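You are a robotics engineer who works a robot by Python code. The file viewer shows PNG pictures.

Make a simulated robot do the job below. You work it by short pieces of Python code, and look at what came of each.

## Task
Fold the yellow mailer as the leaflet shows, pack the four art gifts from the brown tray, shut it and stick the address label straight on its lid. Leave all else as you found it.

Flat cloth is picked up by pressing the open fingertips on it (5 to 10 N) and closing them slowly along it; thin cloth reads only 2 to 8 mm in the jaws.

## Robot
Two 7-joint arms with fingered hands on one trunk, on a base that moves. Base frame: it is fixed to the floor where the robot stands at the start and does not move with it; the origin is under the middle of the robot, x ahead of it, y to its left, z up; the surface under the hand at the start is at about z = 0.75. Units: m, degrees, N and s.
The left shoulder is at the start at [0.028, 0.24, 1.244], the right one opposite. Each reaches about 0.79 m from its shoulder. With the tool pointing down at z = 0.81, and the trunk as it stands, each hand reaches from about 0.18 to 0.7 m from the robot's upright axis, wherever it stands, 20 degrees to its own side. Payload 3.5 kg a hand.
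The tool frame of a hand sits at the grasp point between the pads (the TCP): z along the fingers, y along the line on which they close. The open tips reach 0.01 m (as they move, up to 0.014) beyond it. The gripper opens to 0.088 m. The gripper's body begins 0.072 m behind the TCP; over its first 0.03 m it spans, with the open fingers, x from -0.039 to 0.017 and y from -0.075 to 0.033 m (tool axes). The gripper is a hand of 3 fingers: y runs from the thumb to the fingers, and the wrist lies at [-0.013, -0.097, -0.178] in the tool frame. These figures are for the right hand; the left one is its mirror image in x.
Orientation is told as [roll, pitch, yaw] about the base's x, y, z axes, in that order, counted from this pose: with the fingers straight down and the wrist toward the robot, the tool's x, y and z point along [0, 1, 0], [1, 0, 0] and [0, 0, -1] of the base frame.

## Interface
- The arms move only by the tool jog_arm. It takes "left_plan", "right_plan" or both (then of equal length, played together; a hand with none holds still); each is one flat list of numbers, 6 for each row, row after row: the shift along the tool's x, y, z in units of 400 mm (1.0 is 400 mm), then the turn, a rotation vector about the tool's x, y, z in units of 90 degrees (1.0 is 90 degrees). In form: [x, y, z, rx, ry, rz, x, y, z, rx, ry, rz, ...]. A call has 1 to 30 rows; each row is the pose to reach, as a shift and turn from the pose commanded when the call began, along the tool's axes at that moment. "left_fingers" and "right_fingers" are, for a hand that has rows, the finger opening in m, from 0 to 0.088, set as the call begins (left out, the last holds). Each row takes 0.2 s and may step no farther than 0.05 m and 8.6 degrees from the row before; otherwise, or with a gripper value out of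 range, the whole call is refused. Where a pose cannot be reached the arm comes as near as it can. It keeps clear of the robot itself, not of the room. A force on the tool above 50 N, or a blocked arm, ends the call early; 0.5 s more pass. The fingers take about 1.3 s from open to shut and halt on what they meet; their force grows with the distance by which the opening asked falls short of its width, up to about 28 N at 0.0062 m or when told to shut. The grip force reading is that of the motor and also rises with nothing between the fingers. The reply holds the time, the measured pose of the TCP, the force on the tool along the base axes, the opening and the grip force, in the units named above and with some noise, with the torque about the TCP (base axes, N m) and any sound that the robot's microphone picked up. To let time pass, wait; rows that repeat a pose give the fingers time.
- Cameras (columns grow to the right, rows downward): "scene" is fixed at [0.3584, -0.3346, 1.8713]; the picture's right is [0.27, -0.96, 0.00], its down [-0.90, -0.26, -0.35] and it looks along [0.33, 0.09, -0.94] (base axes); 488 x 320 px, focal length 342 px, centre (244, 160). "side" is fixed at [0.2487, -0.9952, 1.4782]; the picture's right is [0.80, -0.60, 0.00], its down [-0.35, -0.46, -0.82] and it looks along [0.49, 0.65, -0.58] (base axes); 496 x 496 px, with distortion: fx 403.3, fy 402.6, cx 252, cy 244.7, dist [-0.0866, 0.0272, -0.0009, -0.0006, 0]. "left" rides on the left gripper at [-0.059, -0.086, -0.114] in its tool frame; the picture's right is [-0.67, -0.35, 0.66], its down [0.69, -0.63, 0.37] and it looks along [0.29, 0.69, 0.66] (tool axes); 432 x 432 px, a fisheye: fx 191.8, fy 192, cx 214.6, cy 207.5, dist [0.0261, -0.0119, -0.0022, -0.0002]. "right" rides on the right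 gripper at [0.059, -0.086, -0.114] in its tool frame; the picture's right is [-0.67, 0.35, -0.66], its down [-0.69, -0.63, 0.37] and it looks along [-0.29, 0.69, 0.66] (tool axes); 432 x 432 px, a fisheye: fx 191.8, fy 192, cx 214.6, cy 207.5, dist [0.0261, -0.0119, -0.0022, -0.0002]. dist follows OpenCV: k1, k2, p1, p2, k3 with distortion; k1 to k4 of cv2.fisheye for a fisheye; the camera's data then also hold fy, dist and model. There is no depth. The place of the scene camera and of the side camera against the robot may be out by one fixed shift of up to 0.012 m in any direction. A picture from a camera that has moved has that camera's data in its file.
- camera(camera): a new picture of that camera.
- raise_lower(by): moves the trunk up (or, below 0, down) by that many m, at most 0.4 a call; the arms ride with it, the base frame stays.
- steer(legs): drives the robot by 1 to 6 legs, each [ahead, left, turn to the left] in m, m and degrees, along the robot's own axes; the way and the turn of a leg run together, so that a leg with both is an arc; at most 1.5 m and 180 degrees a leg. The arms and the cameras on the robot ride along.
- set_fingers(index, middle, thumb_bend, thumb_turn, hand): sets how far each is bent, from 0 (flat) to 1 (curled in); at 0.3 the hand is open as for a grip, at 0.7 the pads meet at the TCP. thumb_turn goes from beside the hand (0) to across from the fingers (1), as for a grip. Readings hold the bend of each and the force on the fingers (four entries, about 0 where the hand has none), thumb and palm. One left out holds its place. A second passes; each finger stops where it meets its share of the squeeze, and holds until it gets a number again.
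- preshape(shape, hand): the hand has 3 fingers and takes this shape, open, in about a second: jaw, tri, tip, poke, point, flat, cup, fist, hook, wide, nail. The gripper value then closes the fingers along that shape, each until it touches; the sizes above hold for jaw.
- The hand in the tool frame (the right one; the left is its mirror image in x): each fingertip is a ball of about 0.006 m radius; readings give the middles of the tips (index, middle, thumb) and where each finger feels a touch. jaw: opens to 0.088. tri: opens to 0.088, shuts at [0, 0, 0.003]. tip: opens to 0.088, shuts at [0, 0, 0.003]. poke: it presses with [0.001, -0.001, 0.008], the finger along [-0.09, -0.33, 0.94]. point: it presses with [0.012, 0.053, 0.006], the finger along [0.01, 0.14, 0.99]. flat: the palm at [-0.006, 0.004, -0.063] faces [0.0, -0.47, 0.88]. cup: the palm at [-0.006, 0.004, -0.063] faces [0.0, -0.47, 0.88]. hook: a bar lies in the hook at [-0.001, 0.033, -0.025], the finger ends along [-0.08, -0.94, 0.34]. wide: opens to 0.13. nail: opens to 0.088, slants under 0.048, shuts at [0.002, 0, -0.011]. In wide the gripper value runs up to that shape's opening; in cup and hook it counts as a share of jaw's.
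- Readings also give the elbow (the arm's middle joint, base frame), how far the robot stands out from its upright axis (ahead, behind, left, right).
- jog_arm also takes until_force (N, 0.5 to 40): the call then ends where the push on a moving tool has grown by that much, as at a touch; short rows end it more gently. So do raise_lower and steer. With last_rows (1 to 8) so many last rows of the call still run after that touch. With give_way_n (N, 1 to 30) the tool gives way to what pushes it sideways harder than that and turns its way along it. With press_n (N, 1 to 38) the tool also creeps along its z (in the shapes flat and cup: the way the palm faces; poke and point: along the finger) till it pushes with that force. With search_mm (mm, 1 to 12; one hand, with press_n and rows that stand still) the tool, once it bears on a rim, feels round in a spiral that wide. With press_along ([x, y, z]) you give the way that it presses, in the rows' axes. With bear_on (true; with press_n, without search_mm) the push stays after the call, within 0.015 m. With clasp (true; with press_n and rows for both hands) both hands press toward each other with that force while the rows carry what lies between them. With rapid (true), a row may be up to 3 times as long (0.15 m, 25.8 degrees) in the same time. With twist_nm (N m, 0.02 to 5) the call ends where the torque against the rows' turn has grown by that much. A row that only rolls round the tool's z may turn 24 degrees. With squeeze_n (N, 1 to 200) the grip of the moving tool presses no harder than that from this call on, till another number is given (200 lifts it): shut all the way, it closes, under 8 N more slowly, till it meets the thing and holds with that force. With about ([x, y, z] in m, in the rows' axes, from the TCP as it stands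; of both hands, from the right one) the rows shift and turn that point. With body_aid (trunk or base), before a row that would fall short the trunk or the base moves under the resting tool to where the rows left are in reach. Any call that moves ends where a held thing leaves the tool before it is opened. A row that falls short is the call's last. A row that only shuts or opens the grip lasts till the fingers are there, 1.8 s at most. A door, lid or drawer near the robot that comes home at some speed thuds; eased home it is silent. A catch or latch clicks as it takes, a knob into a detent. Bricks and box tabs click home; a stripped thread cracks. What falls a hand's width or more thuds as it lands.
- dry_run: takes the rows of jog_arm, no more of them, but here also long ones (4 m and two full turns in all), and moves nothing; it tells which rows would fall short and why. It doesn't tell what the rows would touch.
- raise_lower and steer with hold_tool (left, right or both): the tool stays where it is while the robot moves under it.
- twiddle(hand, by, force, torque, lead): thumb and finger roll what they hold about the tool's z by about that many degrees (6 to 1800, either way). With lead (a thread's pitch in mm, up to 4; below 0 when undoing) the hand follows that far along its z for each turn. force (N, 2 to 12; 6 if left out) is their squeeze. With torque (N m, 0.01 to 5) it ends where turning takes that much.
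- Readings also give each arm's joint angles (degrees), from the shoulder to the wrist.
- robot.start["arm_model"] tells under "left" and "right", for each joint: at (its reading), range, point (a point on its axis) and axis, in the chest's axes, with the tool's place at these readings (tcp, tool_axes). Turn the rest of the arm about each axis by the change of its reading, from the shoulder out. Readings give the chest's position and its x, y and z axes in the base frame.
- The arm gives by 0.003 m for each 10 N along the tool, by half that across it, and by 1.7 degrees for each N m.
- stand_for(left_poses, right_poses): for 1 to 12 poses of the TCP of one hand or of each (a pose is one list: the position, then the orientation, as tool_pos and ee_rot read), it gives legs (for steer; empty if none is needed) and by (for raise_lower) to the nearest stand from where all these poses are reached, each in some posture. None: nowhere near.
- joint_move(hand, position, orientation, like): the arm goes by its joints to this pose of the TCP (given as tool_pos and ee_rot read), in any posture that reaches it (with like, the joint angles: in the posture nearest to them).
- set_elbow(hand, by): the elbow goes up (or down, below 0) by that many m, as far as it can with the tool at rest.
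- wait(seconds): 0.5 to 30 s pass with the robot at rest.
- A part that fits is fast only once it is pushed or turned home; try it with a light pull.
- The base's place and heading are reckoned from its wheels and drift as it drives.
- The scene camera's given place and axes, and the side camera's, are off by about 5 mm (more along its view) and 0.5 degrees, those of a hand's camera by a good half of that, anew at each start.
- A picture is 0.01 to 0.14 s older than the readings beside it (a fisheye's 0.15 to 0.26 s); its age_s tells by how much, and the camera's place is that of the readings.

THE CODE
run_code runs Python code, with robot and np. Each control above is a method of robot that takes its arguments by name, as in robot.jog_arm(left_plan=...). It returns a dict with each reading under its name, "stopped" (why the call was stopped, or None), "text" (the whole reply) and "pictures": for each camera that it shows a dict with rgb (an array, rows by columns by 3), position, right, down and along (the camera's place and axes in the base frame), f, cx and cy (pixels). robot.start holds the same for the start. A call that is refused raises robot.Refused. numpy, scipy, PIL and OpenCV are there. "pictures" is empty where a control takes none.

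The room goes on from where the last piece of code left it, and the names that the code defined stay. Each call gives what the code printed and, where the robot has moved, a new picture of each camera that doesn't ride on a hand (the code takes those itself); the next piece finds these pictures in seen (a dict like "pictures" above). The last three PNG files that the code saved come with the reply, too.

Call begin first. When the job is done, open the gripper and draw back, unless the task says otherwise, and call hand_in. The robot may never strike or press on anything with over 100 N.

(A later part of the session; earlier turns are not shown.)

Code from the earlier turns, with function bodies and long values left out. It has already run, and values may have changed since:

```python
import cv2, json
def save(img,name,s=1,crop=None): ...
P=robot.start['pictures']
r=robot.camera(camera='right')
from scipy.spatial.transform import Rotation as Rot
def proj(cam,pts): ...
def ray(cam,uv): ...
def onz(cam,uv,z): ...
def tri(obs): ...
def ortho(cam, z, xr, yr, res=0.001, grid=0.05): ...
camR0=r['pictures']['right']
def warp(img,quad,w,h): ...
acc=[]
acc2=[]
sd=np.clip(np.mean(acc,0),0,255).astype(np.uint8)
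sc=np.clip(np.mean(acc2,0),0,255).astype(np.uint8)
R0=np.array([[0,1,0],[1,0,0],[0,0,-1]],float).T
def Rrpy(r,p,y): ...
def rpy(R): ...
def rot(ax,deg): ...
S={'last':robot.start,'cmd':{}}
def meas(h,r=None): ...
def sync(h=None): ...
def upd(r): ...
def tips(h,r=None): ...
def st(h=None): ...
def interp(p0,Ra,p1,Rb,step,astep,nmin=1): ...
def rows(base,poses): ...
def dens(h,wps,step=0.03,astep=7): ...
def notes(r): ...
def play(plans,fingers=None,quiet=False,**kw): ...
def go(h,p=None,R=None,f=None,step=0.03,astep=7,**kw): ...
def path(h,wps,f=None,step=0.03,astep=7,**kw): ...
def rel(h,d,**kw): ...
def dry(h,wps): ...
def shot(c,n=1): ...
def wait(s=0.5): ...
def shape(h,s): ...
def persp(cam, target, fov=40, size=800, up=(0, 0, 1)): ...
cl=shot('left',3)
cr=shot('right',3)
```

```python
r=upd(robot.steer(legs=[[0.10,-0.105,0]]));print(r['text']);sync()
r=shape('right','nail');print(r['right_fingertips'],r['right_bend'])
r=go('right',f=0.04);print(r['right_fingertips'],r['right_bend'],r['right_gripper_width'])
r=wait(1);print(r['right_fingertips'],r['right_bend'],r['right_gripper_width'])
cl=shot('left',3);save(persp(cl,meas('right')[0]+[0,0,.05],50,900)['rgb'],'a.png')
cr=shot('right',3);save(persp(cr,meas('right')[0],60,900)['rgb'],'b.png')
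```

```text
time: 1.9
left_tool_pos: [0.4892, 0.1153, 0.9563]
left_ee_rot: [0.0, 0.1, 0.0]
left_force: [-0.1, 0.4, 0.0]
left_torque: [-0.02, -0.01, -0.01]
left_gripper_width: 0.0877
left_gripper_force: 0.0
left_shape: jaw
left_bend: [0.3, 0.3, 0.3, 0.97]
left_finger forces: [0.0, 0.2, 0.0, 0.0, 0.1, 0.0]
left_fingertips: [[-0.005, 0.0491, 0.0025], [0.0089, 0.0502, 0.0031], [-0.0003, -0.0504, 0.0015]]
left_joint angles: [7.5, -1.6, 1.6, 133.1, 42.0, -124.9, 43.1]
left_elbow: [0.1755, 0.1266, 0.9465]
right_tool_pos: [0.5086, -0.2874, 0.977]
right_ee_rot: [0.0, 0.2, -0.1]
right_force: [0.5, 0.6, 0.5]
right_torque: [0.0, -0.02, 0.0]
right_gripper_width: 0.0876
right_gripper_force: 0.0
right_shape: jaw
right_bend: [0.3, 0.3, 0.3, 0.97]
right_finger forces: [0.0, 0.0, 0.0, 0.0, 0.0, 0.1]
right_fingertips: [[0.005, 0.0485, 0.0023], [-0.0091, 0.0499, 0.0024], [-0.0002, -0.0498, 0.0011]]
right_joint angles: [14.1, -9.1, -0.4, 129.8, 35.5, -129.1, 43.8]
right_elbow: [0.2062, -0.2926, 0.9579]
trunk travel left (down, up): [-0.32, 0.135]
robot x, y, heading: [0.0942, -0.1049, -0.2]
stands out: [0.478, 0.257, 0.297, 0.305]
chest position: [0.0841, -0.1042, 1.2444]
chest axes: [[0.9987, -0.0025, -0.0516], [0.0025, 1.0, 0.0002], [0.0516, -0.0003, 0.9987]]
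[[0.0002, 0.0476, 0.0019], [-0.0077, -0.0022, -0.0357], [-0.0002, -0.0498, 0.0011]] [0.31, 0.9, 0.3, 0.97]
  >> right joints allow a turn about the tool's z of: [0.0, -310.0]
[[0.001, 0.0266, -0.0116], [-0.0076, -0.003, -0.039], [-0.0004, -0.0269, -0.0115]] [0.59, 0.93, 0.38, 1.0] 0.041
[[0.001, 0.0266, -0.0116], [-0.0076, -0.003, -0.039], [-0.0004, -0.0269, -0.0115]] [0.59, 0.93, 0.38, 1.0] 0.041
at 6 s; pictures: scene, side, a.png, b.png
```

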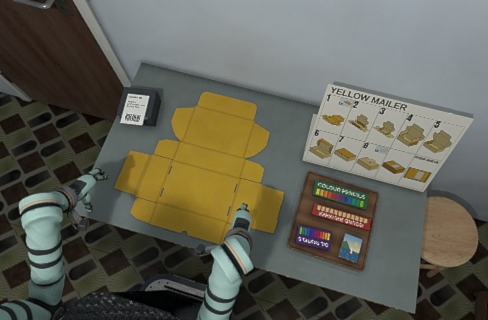

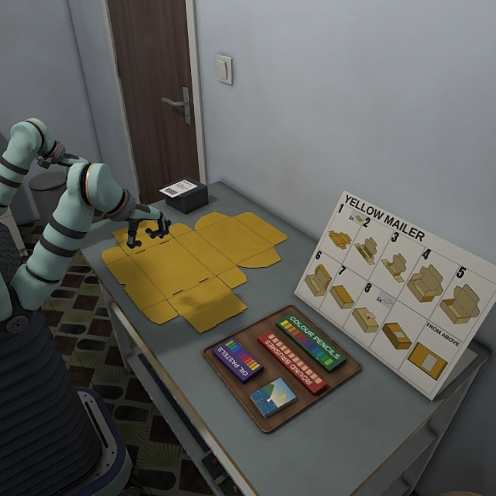

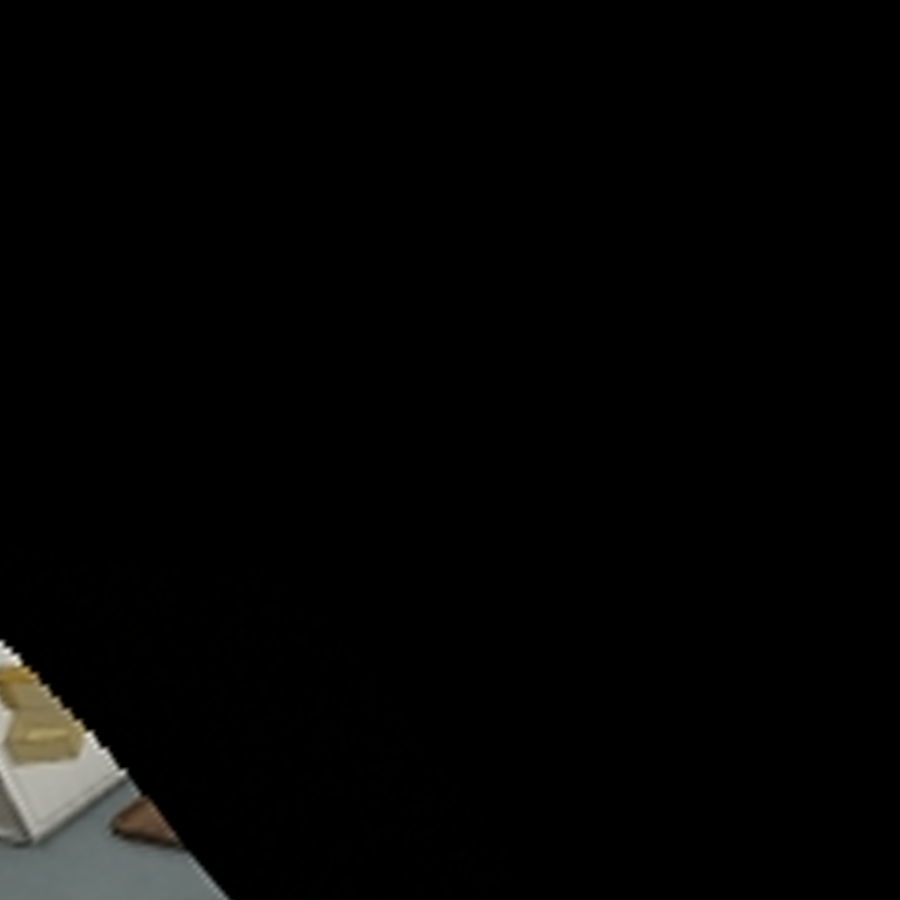

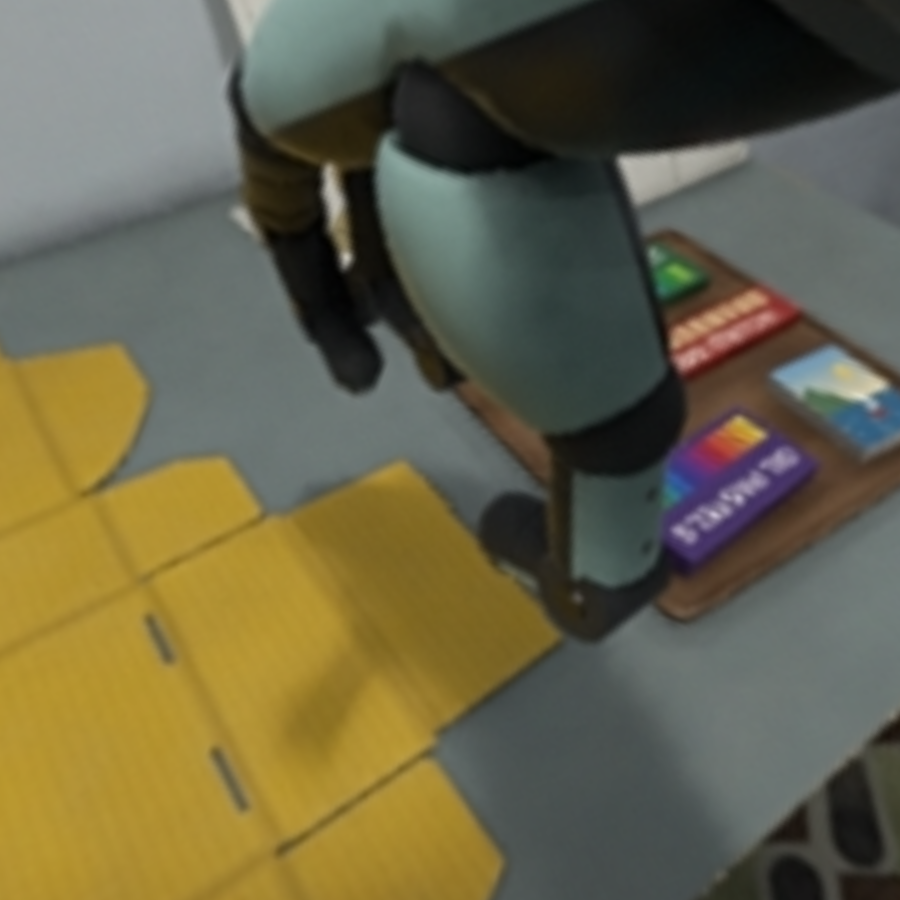

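```python
AM=robot.start['arm_model']
def chest(r=None):
    r=r or S['last'];return np.array(r['chest position']),np.array(r['chest axes']).T
def fk(h,q,ch=None):
    m=AM[h];c,C=ch or chest();Rm=np.eye(3);t=np.zeros(3);pts=[];axs=[]
    for i in range(7):
        a=np.array(m['axis'][i]);a/=np.linalg.norm(a);p=np.array(m['point'][i])
        pts.append(C@(Rm@p+t)+c);axs.append(C@Rm@a)
        Ri=Rot.from_rotvec(a*np.radians(q[i]-m['at'][i])).as_matrix()
        t=t+Rm@(p-Ri@p);Rm=Rm@Ri
    return C@(Rm@np.array(m['tcp'])+t)+c,C@Rm@np.array(m['tool_axes']).T,np.array(pts),np.array(axs)
for h in ['left','right']:
    p,R,pts,ax=fk(h,S['last'][h+'_joint angles']);print(h,p,rpy(R),meas(h)[0]);print(np.round((pts-p)@R,3),np.round(ax[-1]@R,3))
dry('left',[([0.52,0.05,0.90],Rrpy(0,0,-80))])
dry('right',[([0.60,-0.15,0.90],Rrpy(0,0,0))])
```

```text
left [0.48800775 0.11689645 0.95758159] [-0.02673232 -0.00333127 -0.10756322] [0.4901 0.1162 0.9566]
[[-0.048 -0.366 -0.286]
 [ 0.019 -0.363 -0.286]
 [ 0.017 -0.357 -0.195]
 [ 0.01  -0.312  0.012]
 [ 0.01  -0.229 -0.035]
 [ 0.013 -0.097 -0.178]
 [ 0.013 -0.064 -0.134]] [-0.    -0.602 -0.799]
right [ 0.50761019 -0.28822868  0.97969207] [ 0.00702221  0.05768368 -0.23231072] [ 0.5091 -0.2873  0.9795]
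[[ 0.01  -0.387 -0.263]
 [-0.057 -0.382 -0.263]
 [-0.042 -0.366 -0.176]
 [-0.004 -0.302  0.023]
 [-0.003 -0.221 -0.029]
 [-0.013 -0.097 -0.178]
 [-0.013 -0.064 -0.134]] [0.    0.602 0.799]
every row is in reach
left fingertips at the last pose, as now bent (base frame): [[0.522, 0.002, 0.9], [0.536, 0.003, 0.899], [0.51, 0.1, 0.901]]
every row is in reach
right fingertips at the last pose, as now bent (base frame): [[0.627, -0.15, 0.913], [0.597, -0.159, 0.941], [0.574, -0.151, 0.914]]
at 6 s; pictures: scene, side
```

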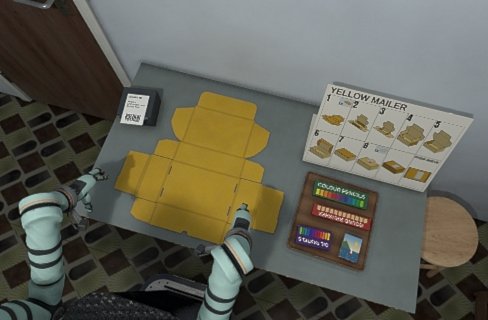

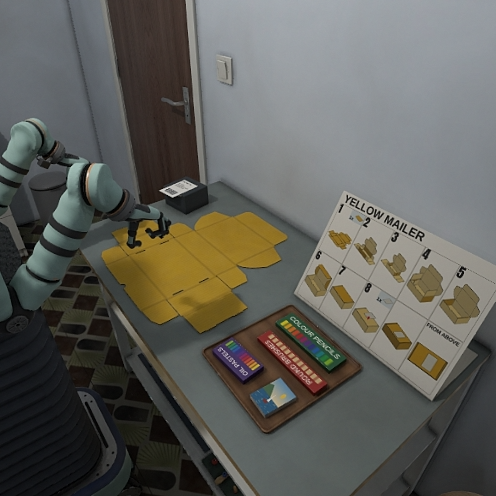

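```python
CAL=[]
def grab(h):
    c=shot(h,3);c['tool']=meas(h);c['hand']=h;CAL.append(c);return c
grab('left');grab('right')
play({'left':dens('left',[([0.58,0.0,0.88],Rrpy(0,0,-90))]),'right':dens('right',[([0.53,-0.12,0.94],Rrpy(0,0,0))])});wait(.5);st()
cl=grab('left');cr=grab('right')
save(persp(cl,meas('right')[0]+[-0.02,0,.03],60,900)['rgb'],'a.png')
save(cl['rgb'],'b.png',2);save(cr['rgb'],'c.png',2)
```

```text
>> left joints allow a turn about the tool's z of: [170.0, -100.0] | right joints allow a turn about the tool's z of: [20.0, -310.0]
L p [0.5777, 0.0013, 0.8817] rot [0.1, 0.1, -90.2] F [-1.2, -0.3, 0.0] w 0.0877 ff [0.0, 0.0, 0.0, 0.0, 0.0, 0.1] q [36, 16, -15, 78, 93, -108, -30]
R p [0.5298, -0.1203, 0.9406] rot [0.0, 0.2, -0.1] F [0.8, 0.6, 0.3] w 0.0411 ff [0.0, 0.0, 0.1, 0.0, 0.0, 0.0] q [30, 5, -38, 110, 38, -124, 89]
at 10 s; pictures: scene, side, a.png, b.png, c.png
```

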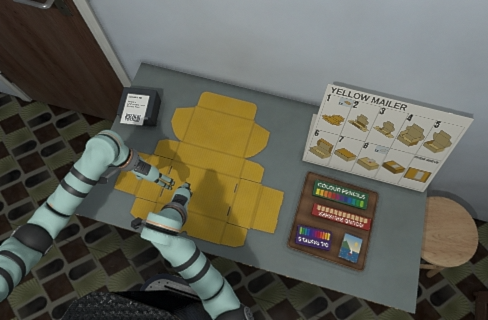

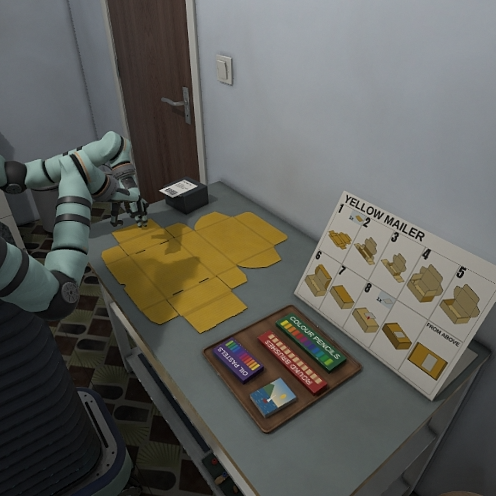

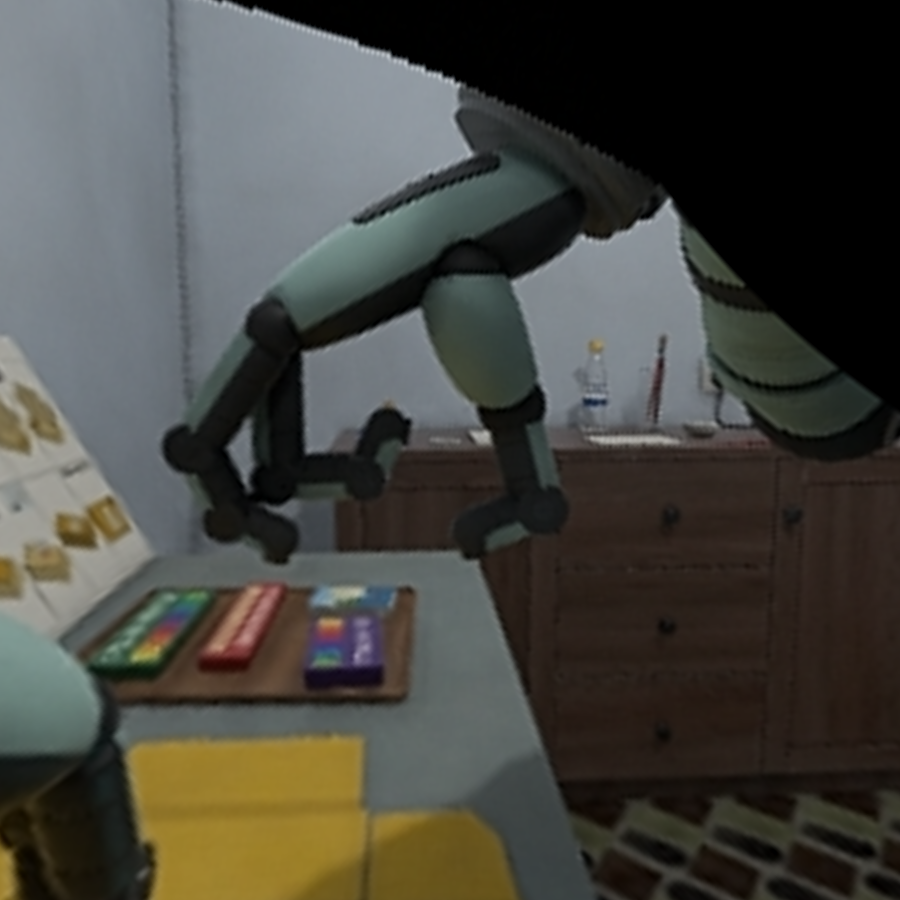

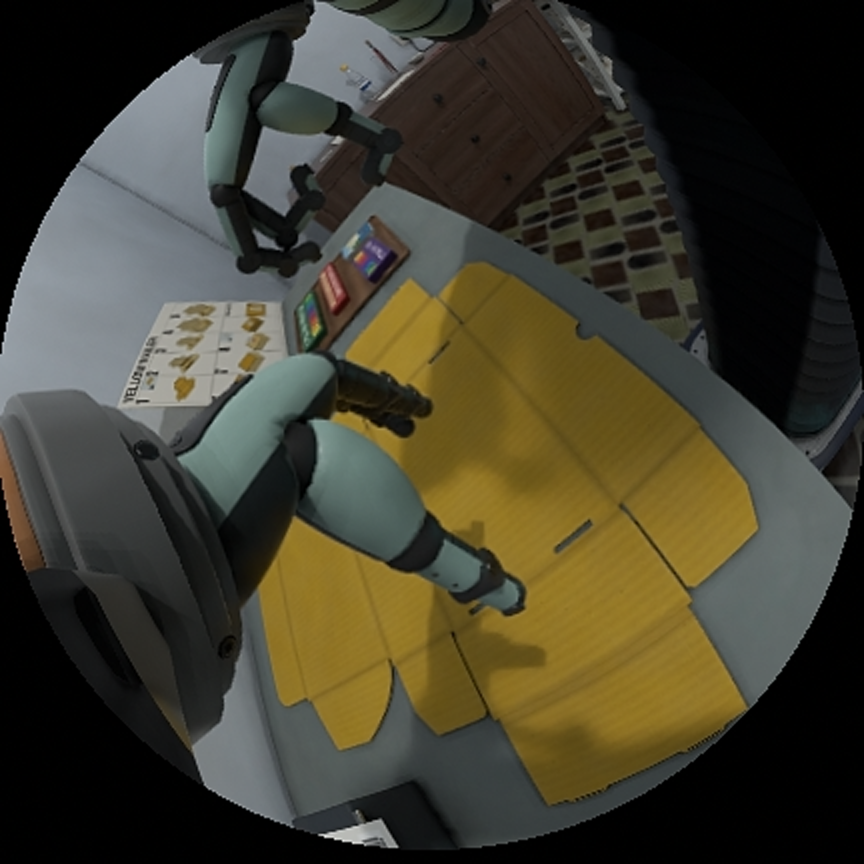

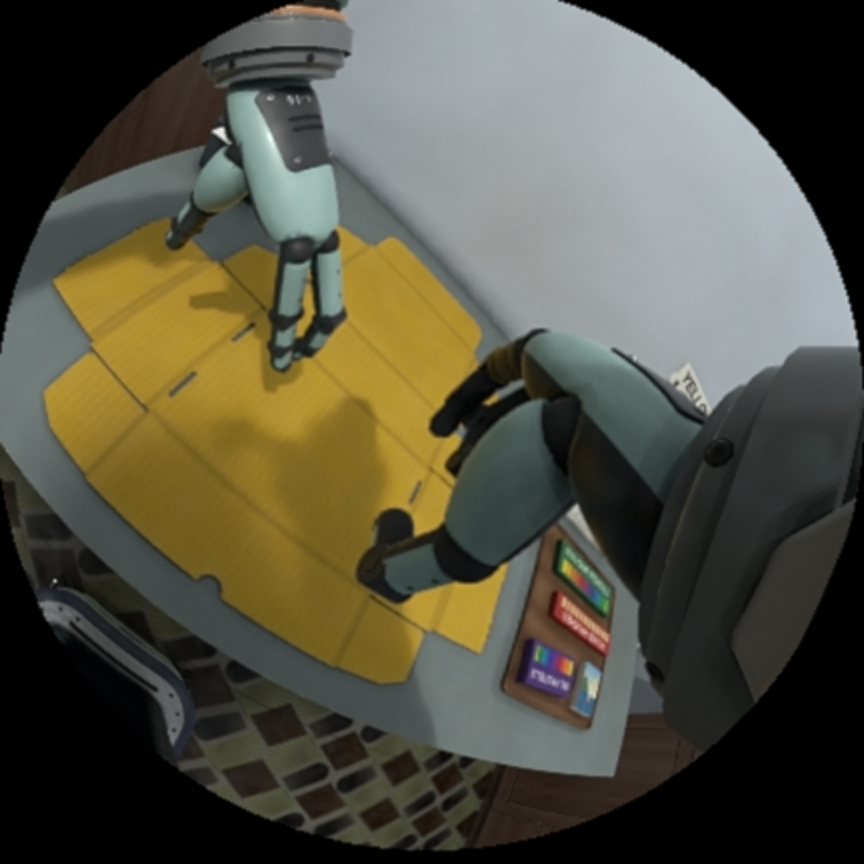

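```python
go('right',[0.48,-0.36,0.96],Rrpy(0,0,0))
for p,o in [([0.62,-0.08,0.85],(0,0,-60)),([0.70,-0.02,0.90],(0,0,-45)),([0.55,0.08,0.85],(0,0,0)),([0.62,0.05,0.95],(0,10,-30))]:
    go('left',p,Rrpy(*o),quiet=True);wait(.5);grab('left');st('left')
go('left',[0.48,0.22,0.96],Rrpy(0,0,0),quiet=True)
shape('right','jaw')
for p,o in [([0.55,-0.28,0.85],(0,0,0)),([0.62,-0.13,0.85],(0,0,60)),([0.58,-0.2,0.88],(0,0,90)),([0.70,-0.19,0.90],(0,0,45)),([0.62,-0.26,0.95],(0,10,30))]:
    go('right',p,Rrpy(*o),quiet=True);wait(.5);grab('right');st('right')
go('right',[0.45,-0.42,0.96],Rrpy(0,0,0),quiet=True);wait(.5)
for c in ['scene','side']:
    k=shot(c,5);k['hand']=c;CAL.append(k)
ims=[ortho(c,0.75,(0.42,1.02),(-0.42,0.22),0.0016,None) for c in CAL]
while len(ims)%4: ims.append(np.zeros_like(ims[0]))
save(np.vstack([np.hstack(ims[i:i+4]) for i in range(0,len(ims),4)]),'a.png')
```

```text
>> right joints allow a turn about the tool's z of: [70.0, -300.0]
L p [0.6185, -0.0789, 0.8512] rot [0.3, 0.1, -60.2] F [-0.3, 0.9, 0.0] w 0.0877 ff [0.0, 0.1, 0.0, 0.0, 0.0, 0.1] q [39, 12, -27, 72, 66, -76, -8]
L p [0.6988, -0.0202, 0.9037] rot [0.1, 0.0, -45.3] F [0.2, 0.9, 0.0] w 0.0877 ff [0.0, 0.0, 0.0, 0.0, 0.0, 0.0] q [49, 15, -21, 62, 65, -76, 0]
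L p [0.5496, 0.0805, 0.8521] rot [-0.2, -0.3, 0.0] F [-0.9, 0.4, -0.6] w 0.0877 ff [0.1, 0.1, 0.0, 0.0, 0.1, 0.0] q [11, 16, -18, 108, 30, -91, 52]
L p [0.6202, 0.051, 0.9519] rot [0.1, 9.9, -29.9] F [0.3, 0.2, -0.1] w 0.0877 ff [0.0, 0.0, 0.1, 0.0, 0.1, 0.1] q [38, 19, -13, 93, 68, -113, 35]
R p [0.5498, -0.2827, 0.8525] rot [0.0, 0.2, 0.0] F [-0.7, 0.3, 0.0] w 0.0818 ff [0.0, 0.0, 0.1, 0.1, 0.0, 0.0] q [16, 26, -28, 108, 34, -90, 65]
R p [0.6209, -0.1298, 0.8507] rot [-0.2, 0.1, 59.7] F [0.7, 0.5, -0.3] w 0.0818 ff [0.0, 0.1, 0.0, 0.1, 0.1, 0.0] q [46, 21, -44, 72, 74, -65, -3]
R p [0.5793, -0.201, 0.883] rot [0.1, 0.0, 90.0] F [-0.5, -0.5, 0.0] w 0.0818 ff [0.1, 0.1, 0.0, 0.0, 0.1, 0.0] q [45, 32, -41, 78, 105, -83, -33]
R p [0.701, -0.1914, 0.9022] rot [-0.2, 0.0, 45.1] F [-1.1, -0.2, 0.3] w 0.0818 ff [0.0, 0.0, 0.0, 0.1, 0.1, 0.0] q [55, 25, -41, 61, 76, -64, 3]
R p [0.6192, -0.262, 0.9501] rot [-0.1, 9.7, 30.0] F [-0.2, 0.2, 0.5] w 0.0819 ff [0.0, 0.0, 0.0, 0.1, 0.0, 0.0] q [49, 42, -42, 93, 79, -88, 43]
at 41 s; pictures: scene, side, a.png
```

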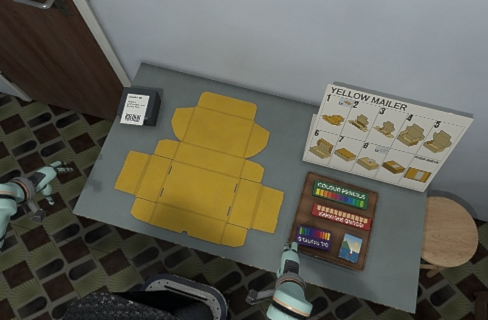

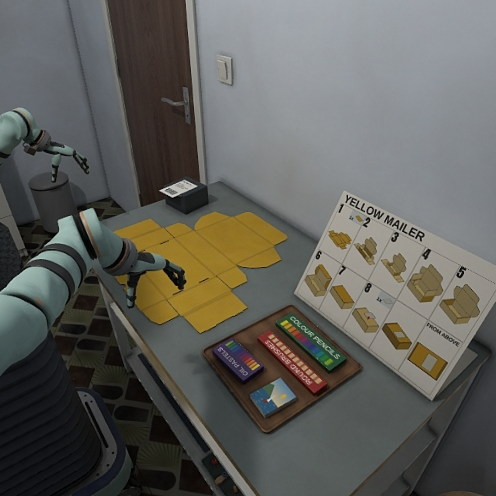

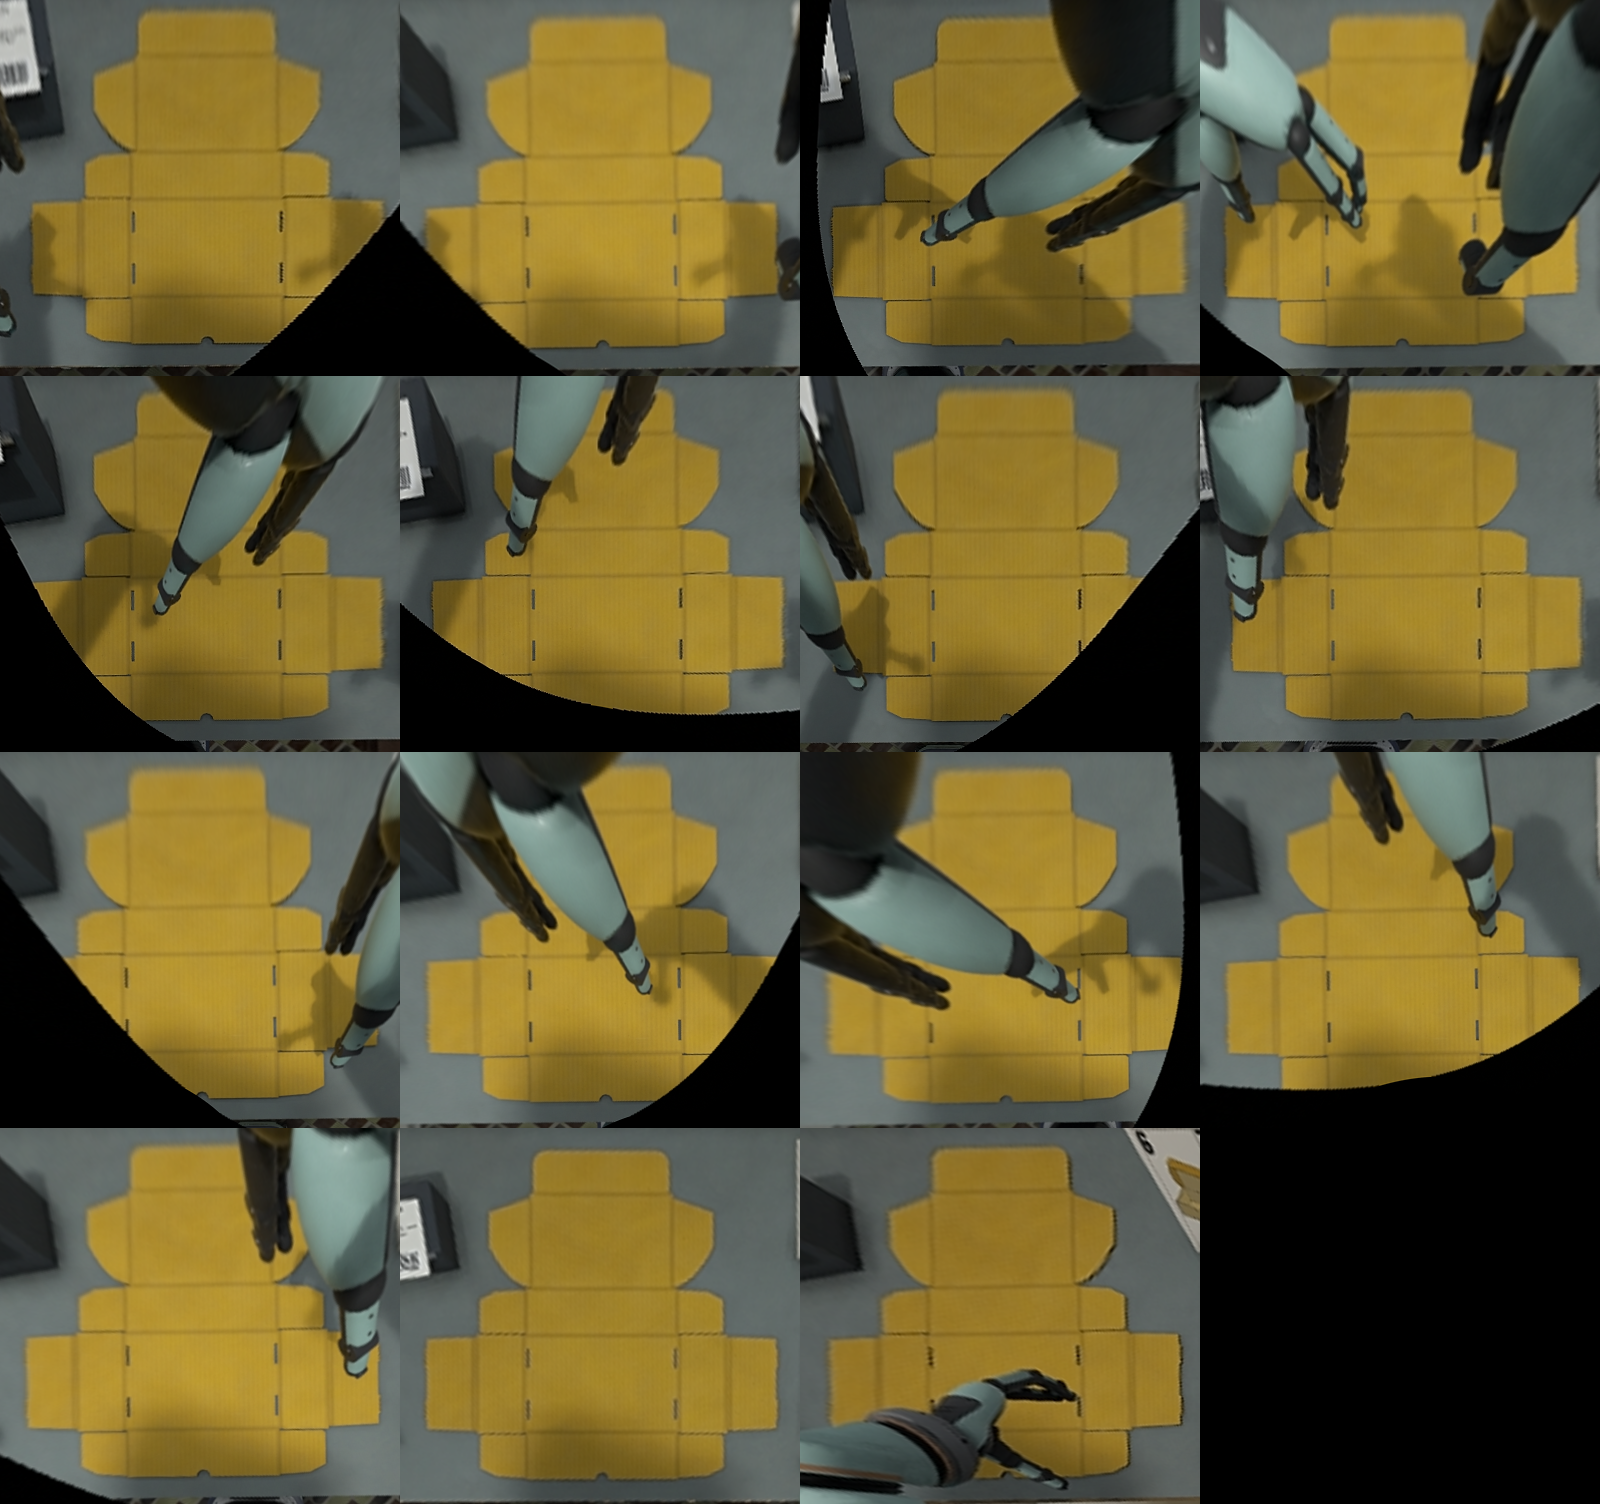

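```python
from scipy.optimize import least_squares
CAL[-1]=dict(P['side']);CAL[-1]['rgb']=sd;CAL[-1]['hand']='side'
XR=(0.42,1.03);YR=(-0.42,0.22)
def yel(im):
    f=im.astype(np.float32);return np.clip((f[...,0]-f[...,2])/(f.sum(-1)+10),0,0.35)
def o2w(rc): return np.array([XR[1]-rc[0]*.001,YR[1]-rc[1]*.001])
feat=[(0.568,0.017),(0.651,0.017),(0.568,-0.221),(0.651,-0.221),(0.468,-0.103),(0.537,0.177),(0.682,0.177),(0.538,-0.382),(0.684,-0.382),(0.475,0.085),(0.475,-0.29),(0.75,0.088),(0.75,-0.293),(0.765,0.02),(0.765,-0.225),(0.885,0.075),(0.885,-0.28),(0.912,0.012),(0.912,-0.213),(0.98,0.0),(0.98,-0.2),(0.533,0.095),(0.533,-0.3),(0.69,0.095),(0.69,-0.3)]
CORR={k:np.zeros(6) for k in ['left','right','scene','side']}
def fix(c,name=None,x=None):
    name=name or c['hand'];x=CORR[name] if x is None else x
    A=np.stack([c['right'],c['down'],c['along']],1);u,s,vt=np.linalg.svd(A);A=u@vt
    o=dict(c);o['position']=c['position']+A@x[:3];B=A@Rot.from_rotvec(x[3:]).as_matrix()
    o['right'],o['down'],o['along']=B.T;return o
Z0=0.752
def match(refim):
    obs=[]
    for ci,c in enumerate(CAL):
        cf=fix(c);o=ortho(cf,Z0,XR,YR,.001,None);Y=yel(o)
        for fi,(x,y) in enumerate(feat):
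            r0=int(round((XR[1]-x)/.001));c0=int(round((YR[1]-y)/.001));a=22;b=13
            if min(r0,c0)<a+b or r0+a+b>=Y.shape[0] or c0+a+b>=Y.shape[1]: continue
            if (o[r0-a:r0+a,c0-a:c0+a].sum(-1)<20).mean()>0.01: continue
            T=refim[r0-a:r0+a+1,c0-a:c0+a+1];W=cv2.GaussianBlur(Y,(0,0),1.2)[r0-a-b:r0+a+b+1,c0-a-b:c0+a+b+1]
            M=cv2.matchTemplate(W,T,cv2.TM_CCOEFF_NORMED);_,mx,_,(j,i)=cv2.minMaxLoc(M)
            if mx<(0.8 if fi<4 else 0.95) or i in(0,2*b) or j in (0,2*b): continue
            di=(M[i-1,j]-M[i+1,j])/(2*(M[i-1,j]-2*M[i,j]+M[i+1,j]));dj=(M[i,j-1]-M[i,j+1])/(2*(M[i,j-1]-2*M[i,j]+M[i,j+1]))
            w=o2w((r0+i+di-b,c0+j+dj-b));obs.append((ci,fi,proj(cf,[w[0],w[1],Z0])))
    return obs
ref=cv2.GaussianBlur(yel(ortho(fix(CAL[-2]),Z0,XR,YR,.001,None)),(0,0),0.6)
obs=match(ref);print(len(obs))
names=['left','right','scene','side']
def res(v):
    cs={n:v[6*i:6*i+6] for i,n in enumerate(names)};z=v[24];F=v[25:].reshape(-1,2)
    cf=[fix(c,x=cs[c['hand']]) for c in CAL];o=[]
    for ci,fi,uv in obs: o+=list((proj(cf[ci],[F[fi,0],F[fi,1],z])-uv)/0.5)
    for n in names:
        s=(.003,.005) if n in('left','right') else (.012,.009)
        o+=list(cs[n][:3]/s[0])+list(cs[n][3:]/s[1])
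    o+=list(((F-np.array(feat))/0.05).ravel())
    return np.array(o)
v0=np.r_[np.zeros(24),Z0,np.array(feat).ravel()]
sol=least_squares(res,v0,loss='soft_l1',x_scale=0.001)
v=sol.x;print(np.round(v[:24].reshape(4,6),4),v[24]);print(np.sqrt(np.mean(sol.fun[:2*len(obs)]**2))*.5)
print(np.round(v[25:].reshape(-1,2)-np.array(feat),4))
```

```text
220
[[-0.0027 -0.0012 -0.0011 -0.0057  0.005   0.0016]
 [ 0.005   0.0043  0.0042 -0.0017  0.0005  0.0066]
 [ 0.0063 -0.0097  0.0038 -0.0006  0.0015 -0.0056]
 [-0.0016 -0.005   0.0086 -0.0026  0.006   0.0067]] 0.7511106375634203
0.36218330066077614
[[ 0.0109 -0.0055]
 [ 0.0104 -0.0053]
 [ 0.0124 -0.0056]
 [ 0.0117 -0.0053]
 [ 0.0112 -0.0065]
 [ 0.0099 -0.0064]
 [ 0.0097 -0.0061]
 [ 0.0127 -0.0064]
 [ 0.0126 -0.0059]
 [ 0.0097 -0.0069]
 [ 0.0119 -0.0065]
 [ 0.0101 -0.0059]
 [ 0.0122 -0.0051]
 [ 0.0103 -0.0027]
 [ 0.0121 -0.0068]
 [ 0.0098 -0.005 ]
 [ 0.0119 -0.0044]
 [ 0.0089 -0.004 ]
 [ 0.012  -0.0041]
 [ 0.0104 -0.0043]
 [ 0.0114 -0.0043]
 [ 0.0097 -0.0068]
 [ 0.0124 -0.0063]
 [ 0.01   -0.0058]
 [ 0.0128 -0.0053]]
at 41 s; pictures: none, as the robot has not moved
```

```python
for i,n in enumerate(names): CORR[n]=v[6*i:6*i+6].copy()
Z0=0.7515
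def cshot(c,n=3):
    k=shot(c,n);k['hand']=c;return fix(k)
st_=np.stack([ortho(fix(c),Z0,(0.42,1.03),(-0.42,0.2),.0005,None).astype(np.float32) for c in CAL[:-2]])
m=(st_.sum(-1)<120)|((st_[...,1]>st_[...,0]+12))
g=st_.copy();g[m]=np.nan
med=np.nan_to_num(np.nanmedian(g,0)).astype(np.uint8)
def gridon(im,xr,yr,res,grid=0.02):
    im=im.copy()
    for x in np.arange(np.ceil(xr[0]/grid)*grid,xr[1],grid):
        r=int(round((xr[1]-x)/res));cv2.line(im,(0,r),(12,r),(0,255,255),1);cv2.putText(im,'%.2f'%x,(14,r+4),0,.4,(255,255,255),1)
    for y in np.arange(np.ceil(yr[0]/grid)*grid,yr[1],grid):
        c=int(round((yr[1]-y)/res));cv2.line(im,(c,0),(c,12),(0,255,255),1);cv2.putText(im,'%.2f'%y,(c-16,24),0,.33,(255,255,255),1)
    return im
save(gridon(med,(0.42,1.03),(-0.42,0.2),.0005),'a.png')
from scipy.signal import find_peaks
from scipy.ndimage import gaussian_filter1d as gf
def prof(axis,lo,hi):
    if axis=='x':
        p=med[:,int((0.2-hi)/.0005):int((0.2-lo)/.0005)].astype(float).mean(1);co=1.03-np.arange(len(p))*.0005
    else:
        p=med[int((1.03-hi)/.0005):int((1.03-lo)/.0005)].astype(float).mean(0);co=0.2-np.arange(len(p))*.0005
    yl=(p[:,0]-p[:,2]);e=np.where(np.diff((yl>55).astype(int))!=0)[0]
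    L=gf(p[:,0],1.5);pk,_=find_peaks(-L,prominence=3)
    print(axis,lo,hi,'edges',np.round(co[e],4),'creases',np.round([co[k] for k in pk if yl[k]>40],4))
prof('x',-0.04,-0.01);prof('x',-0.21,-0.18);prof('x',0.03,0.05);prof('x',0.12,0.16);prof('x',-0.38,-0.34)
prof('y',0.61,0.63);prof('y',0.57,0.59);prof('y',0.5,0.53);prof('y',0.72,0.75);prof('y',0.86,0.89);prof('y',0.94,0.97)
```

```text
code10:9: RuntimeWarning: All-NaN slice encountered
  med=np.nan_to_num(np.nanmedian(g,0)).astype(np.uint8)
x -0.04 -0.01 edges [0.992  0.4705] creases [0.9225 0.7735 0.6995 0.644  0.544 ]
x -0.21 -0.18 edges [0.9915 0.4715] creases [0.925 0.855 0.774 0.701 0.546]
x 0.03 0.05 edges [0.905  0.7935 0.769  0.473 ] creases [0.868  0.7005 0.6315 0.541  0.4895]
x 0.12 0.16 edges [0.693  0.5475] creases [0.642]
x -0.38 -0.34 edges [0.6965 0.5525] creases []
y 0.61 0.63 edges [ 0.169 -0.386] creases [ 0.097   0.057   0.016  -0.02   -0.0505 -0.128  -0.1895 -0.232  -0.313 ]
y 0.57 0.59 edges [ 0.172   0.0105  0.007  -0.224  -0.2285 -0.388 ] creases [ 0.1295  0.097  -0.0595 -0.1585 -0.174  -0.2805 -0.315 ]
y 0.5 0.53 edges [ 0.085  -0.3025] creases [ 0.0115 -0.0505 -0.23  ]
y 0.72 0.75 edges [ 0.0855 -0.3005] creases [ 0.0135 -0.081  -0.1335 -0.164  -0.2275]
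y 0.86 0.89 edges [ 0.0715 -0.2845] creases [ 0.0515  0.006  -0.0845 -0.159  -0.198  -0.2195 -0.251 ]
y 0.94 0.97 edges [ 0.003  -0.2135] creases [-0.036  -0.0665 -0.0955 -0.1785]
at 41 s; pictures: a.png
```

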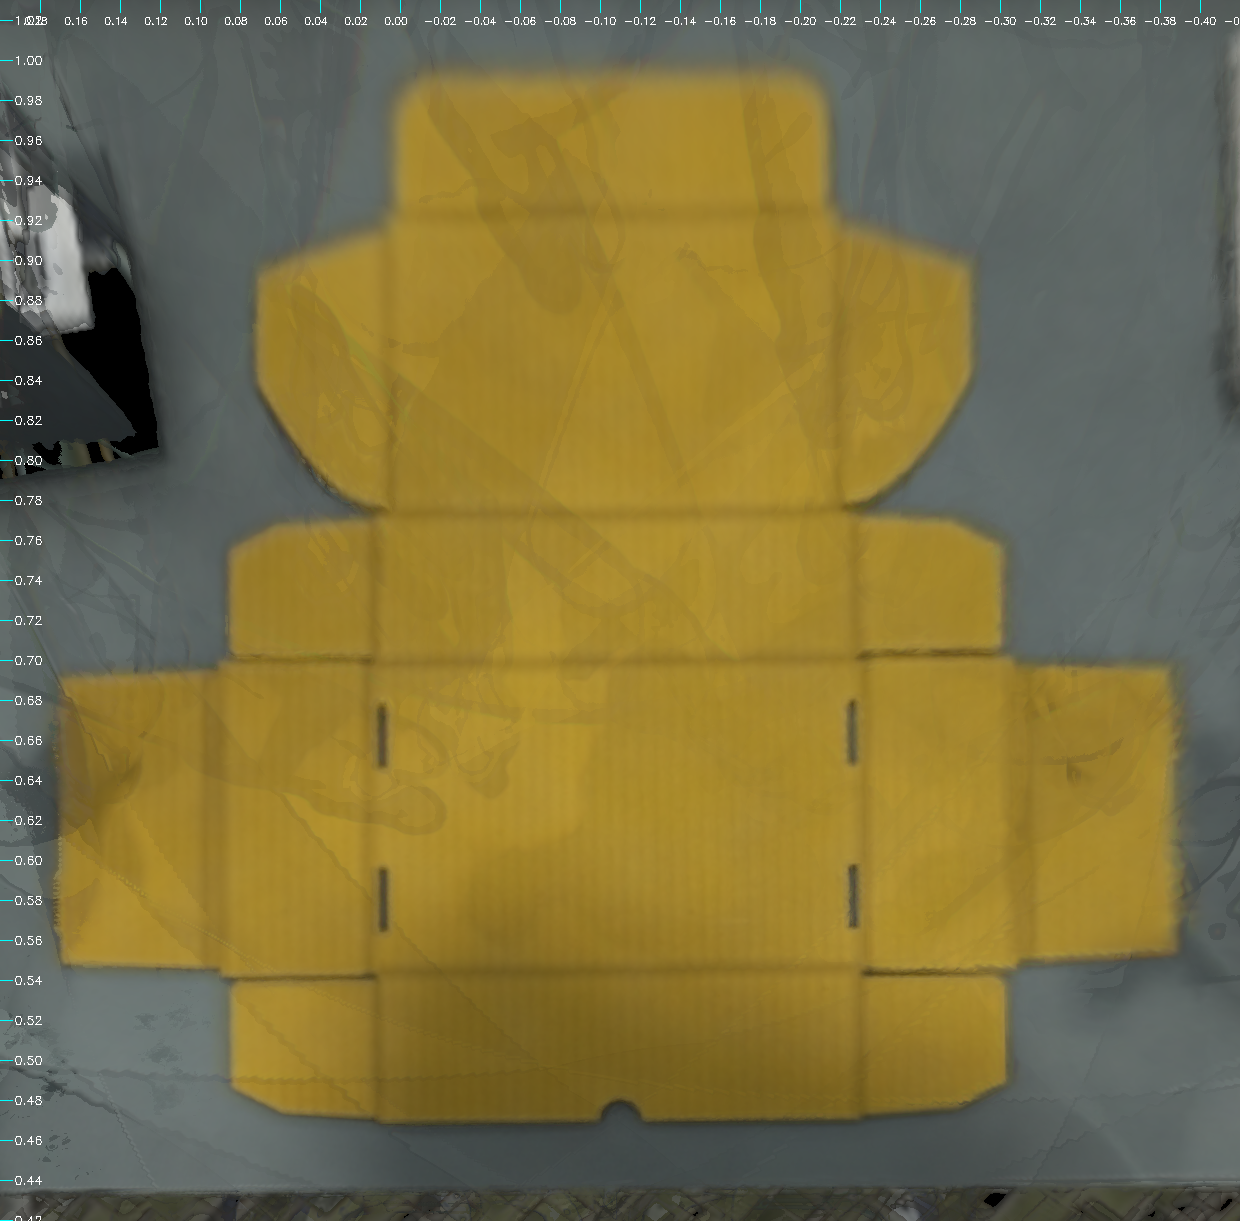

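```python
def planeview(cam,o,a,b,ar,br,res=0.0005,grid=0.02):
    # image right = a axis, up = b axis
    A,B=np.meshgrid(np.arange(ar[0],ar[1],res),np.arange(br[1],br[0],-res))
    p=proj(cam,np.array(o)+A[...,None]*np.array(a)+B[...,None]*np.array(b)).astype(np.float32)
    im=cv2.remap(cam['rgb'],p[...,0],p[...,1],cv2.INTER_CUBIC)
    if grid:
        ov=im.copy()
        for t in np.arange(np.ceil(ar[0]/grid)*grid,ar[1],grid):
            c=int(round((t-ar[0])/res));cv2.line(ov,(c,0),(c,im.shape[0]),(0,255,255),1)
        for t in np.arange(np.ceil(br[0]/grid)*grid,br[1],grid):
            c=int(round((br[1]-t)/res));cv2.line(ov,(0,c),(im.shape[1],c),(0,255,255),1)
        im=cv2.addWeighted(im,.8,ov,.2,0)
        for t in np.arange(np.ceil(ar[0]/grid)*grid,ar[1],grid):
            cv2.putText(im,'%d'%round(t*1000),(int((t-ar[0])/res)-10,im.shape[0]-4),0,.35,(255,255,0),1)
        for t in np.arange(np.ceil(br[0]/grid)*grid,br[1],grid):
            cv2.putText(im,'%d'%round(t*1000),(1,int((br[1]-t)/res)+4),0,.35,(255,255,0),1)
    return im
def gam(im,g=0.65): return (255*(im/255.)**g).astype(np.uint8)
play({'left':dens('left',[([0.58,0.0,0.88],Rrpy(0,0,-90))]),'right':dens('right',[([0.54,-0.13,0.915],Rrpy(0,0,0))])},quiet=True);wait(.5)
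ims=[]
def sil(lbl):
    wait(.5);p,R=meas('right');im=gam(planeview(cshot('left',2),p,R[:,1],-R[:,2],(-0.11,0.11),(-0.02,0.15)))
    cv2.putText(im,lbl,(30,20),0,.6,(255,0,0),2);ims.append(im);print(lbl,S['last']['right_fingertips'],S['last']['right_bend'])
go('right',f=0.088,quiet=True);sil('jaw open')
go('right',f=0.02,quiet=True);wait(1);sil('jaw 20')
go('right',f=0.0,quiet=True);wait(1);sil('jaw shut')
for s in ['poke','point','flat','hook','wide']:
    shape('right',s);sil(s)
shape('right','nail');go('right',f=0.0,quiet=True);wait(1);sil('nail shut')
go('right',f=0.046,quiet=True);wait(1);sil('nail 46')
upd(robot.set_fingers(index=0.0,middle=0.0,hand='right'));sil('nail, fingers 0')
upd(robot.set_fingers(index=0.3,middle=0.3,thumb_bend=0.0,thumb_turn=0,hand='right'));sil('.3 .3 0 0')
save(np.vstack([np.hstack(ims[i:i+3]) for i in range(0,12,3)]),'a.png')
```

```text
jaw open [[0.0051, 0.0497, 0.0013], [-0.0092, 0.0502, 0.0027], [-0.0003, -0.0492, 0.0007]] [0.3, 0.3, 0.35, 0.97]
jaw 20 [[0.0048, 0.015, 0.0038], [-0.0089, 0.0167, 0.0036], [0.0, -0.0161, 0.0032]] [0.61, 0.6, 0.62, 1.0]
jaw shut [[0.0046, -0.0029, 0.0008], [-0.0091, 0.0017, 0.0031], [-0.0023, 0.0047, -0.0009]] [0.72, 0.71, 0.73, 1.0]
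poke [[0.0017, -0.0003, 0.0013], [-0.0084, -0.0032, -0.0395], [0.0055, -0.0017, -0.0346]] [0.71, 0.93, 1.0, 1.0]
point [[0.0124, 0.0531, 0.0001], [-0.0085, -0.0056, -0.0483], [0.0148, 0.0261, -0.0212]] [0.28, 1.0, 0.99, 0.87]
flat [[0.01, 0.081, -0.0194], [-0.0088, 0.0891, -0.0162], [0.0337, 0.0473, -0.0394]] [0.0, 0.01, 0.7, 0.01]
hook [[0.0068, 0.0281, -0.0138], [-0.0089, 0.0308, -0.0092], [0.0413, 0.0407, -0.0351]] [0.59, 0.53, 0.76, 0.13]
wide [[0.0047, 0.0698, -0.0122], [-0.0088, 0.0709, -0.0112], [0.0001, -0.0706, -0.0132]] [0.13, 0.15, 0.0, 1.0]
nail shut [[0.0037, 0.0019, -0.0106], [-0.0073, -0.002, -0.0491], [0.0025, -0.0046, -0.0128]] [0.77, 1.0, 0.55, 1.0]
nail 46 [[-0.0008, 0.0282, -0.0115], [-0.0071, -0.0028, -0.0398], [0.0008, -0.0299, -0.0107]] [0.56, 0.93, 0.38, 1.0]
nail, fingers 0 [[0.0093, 0.069, -0.013], [-0.0083, 0.0415, -0.0046], [0.0008, -0.0299, -0.0107]] [0.13, 0.4, 0.38, 1.0]
.3 .3 0 0 [[0.0048, 0.0493, 0.0023], [-0.0087, 0.0502, 0.0041], [0.044, -0.0624, -0.014]] [0.3, 0.3, 0.07, 0.67]
at 74 s; pictures: scene, side, a.png
```

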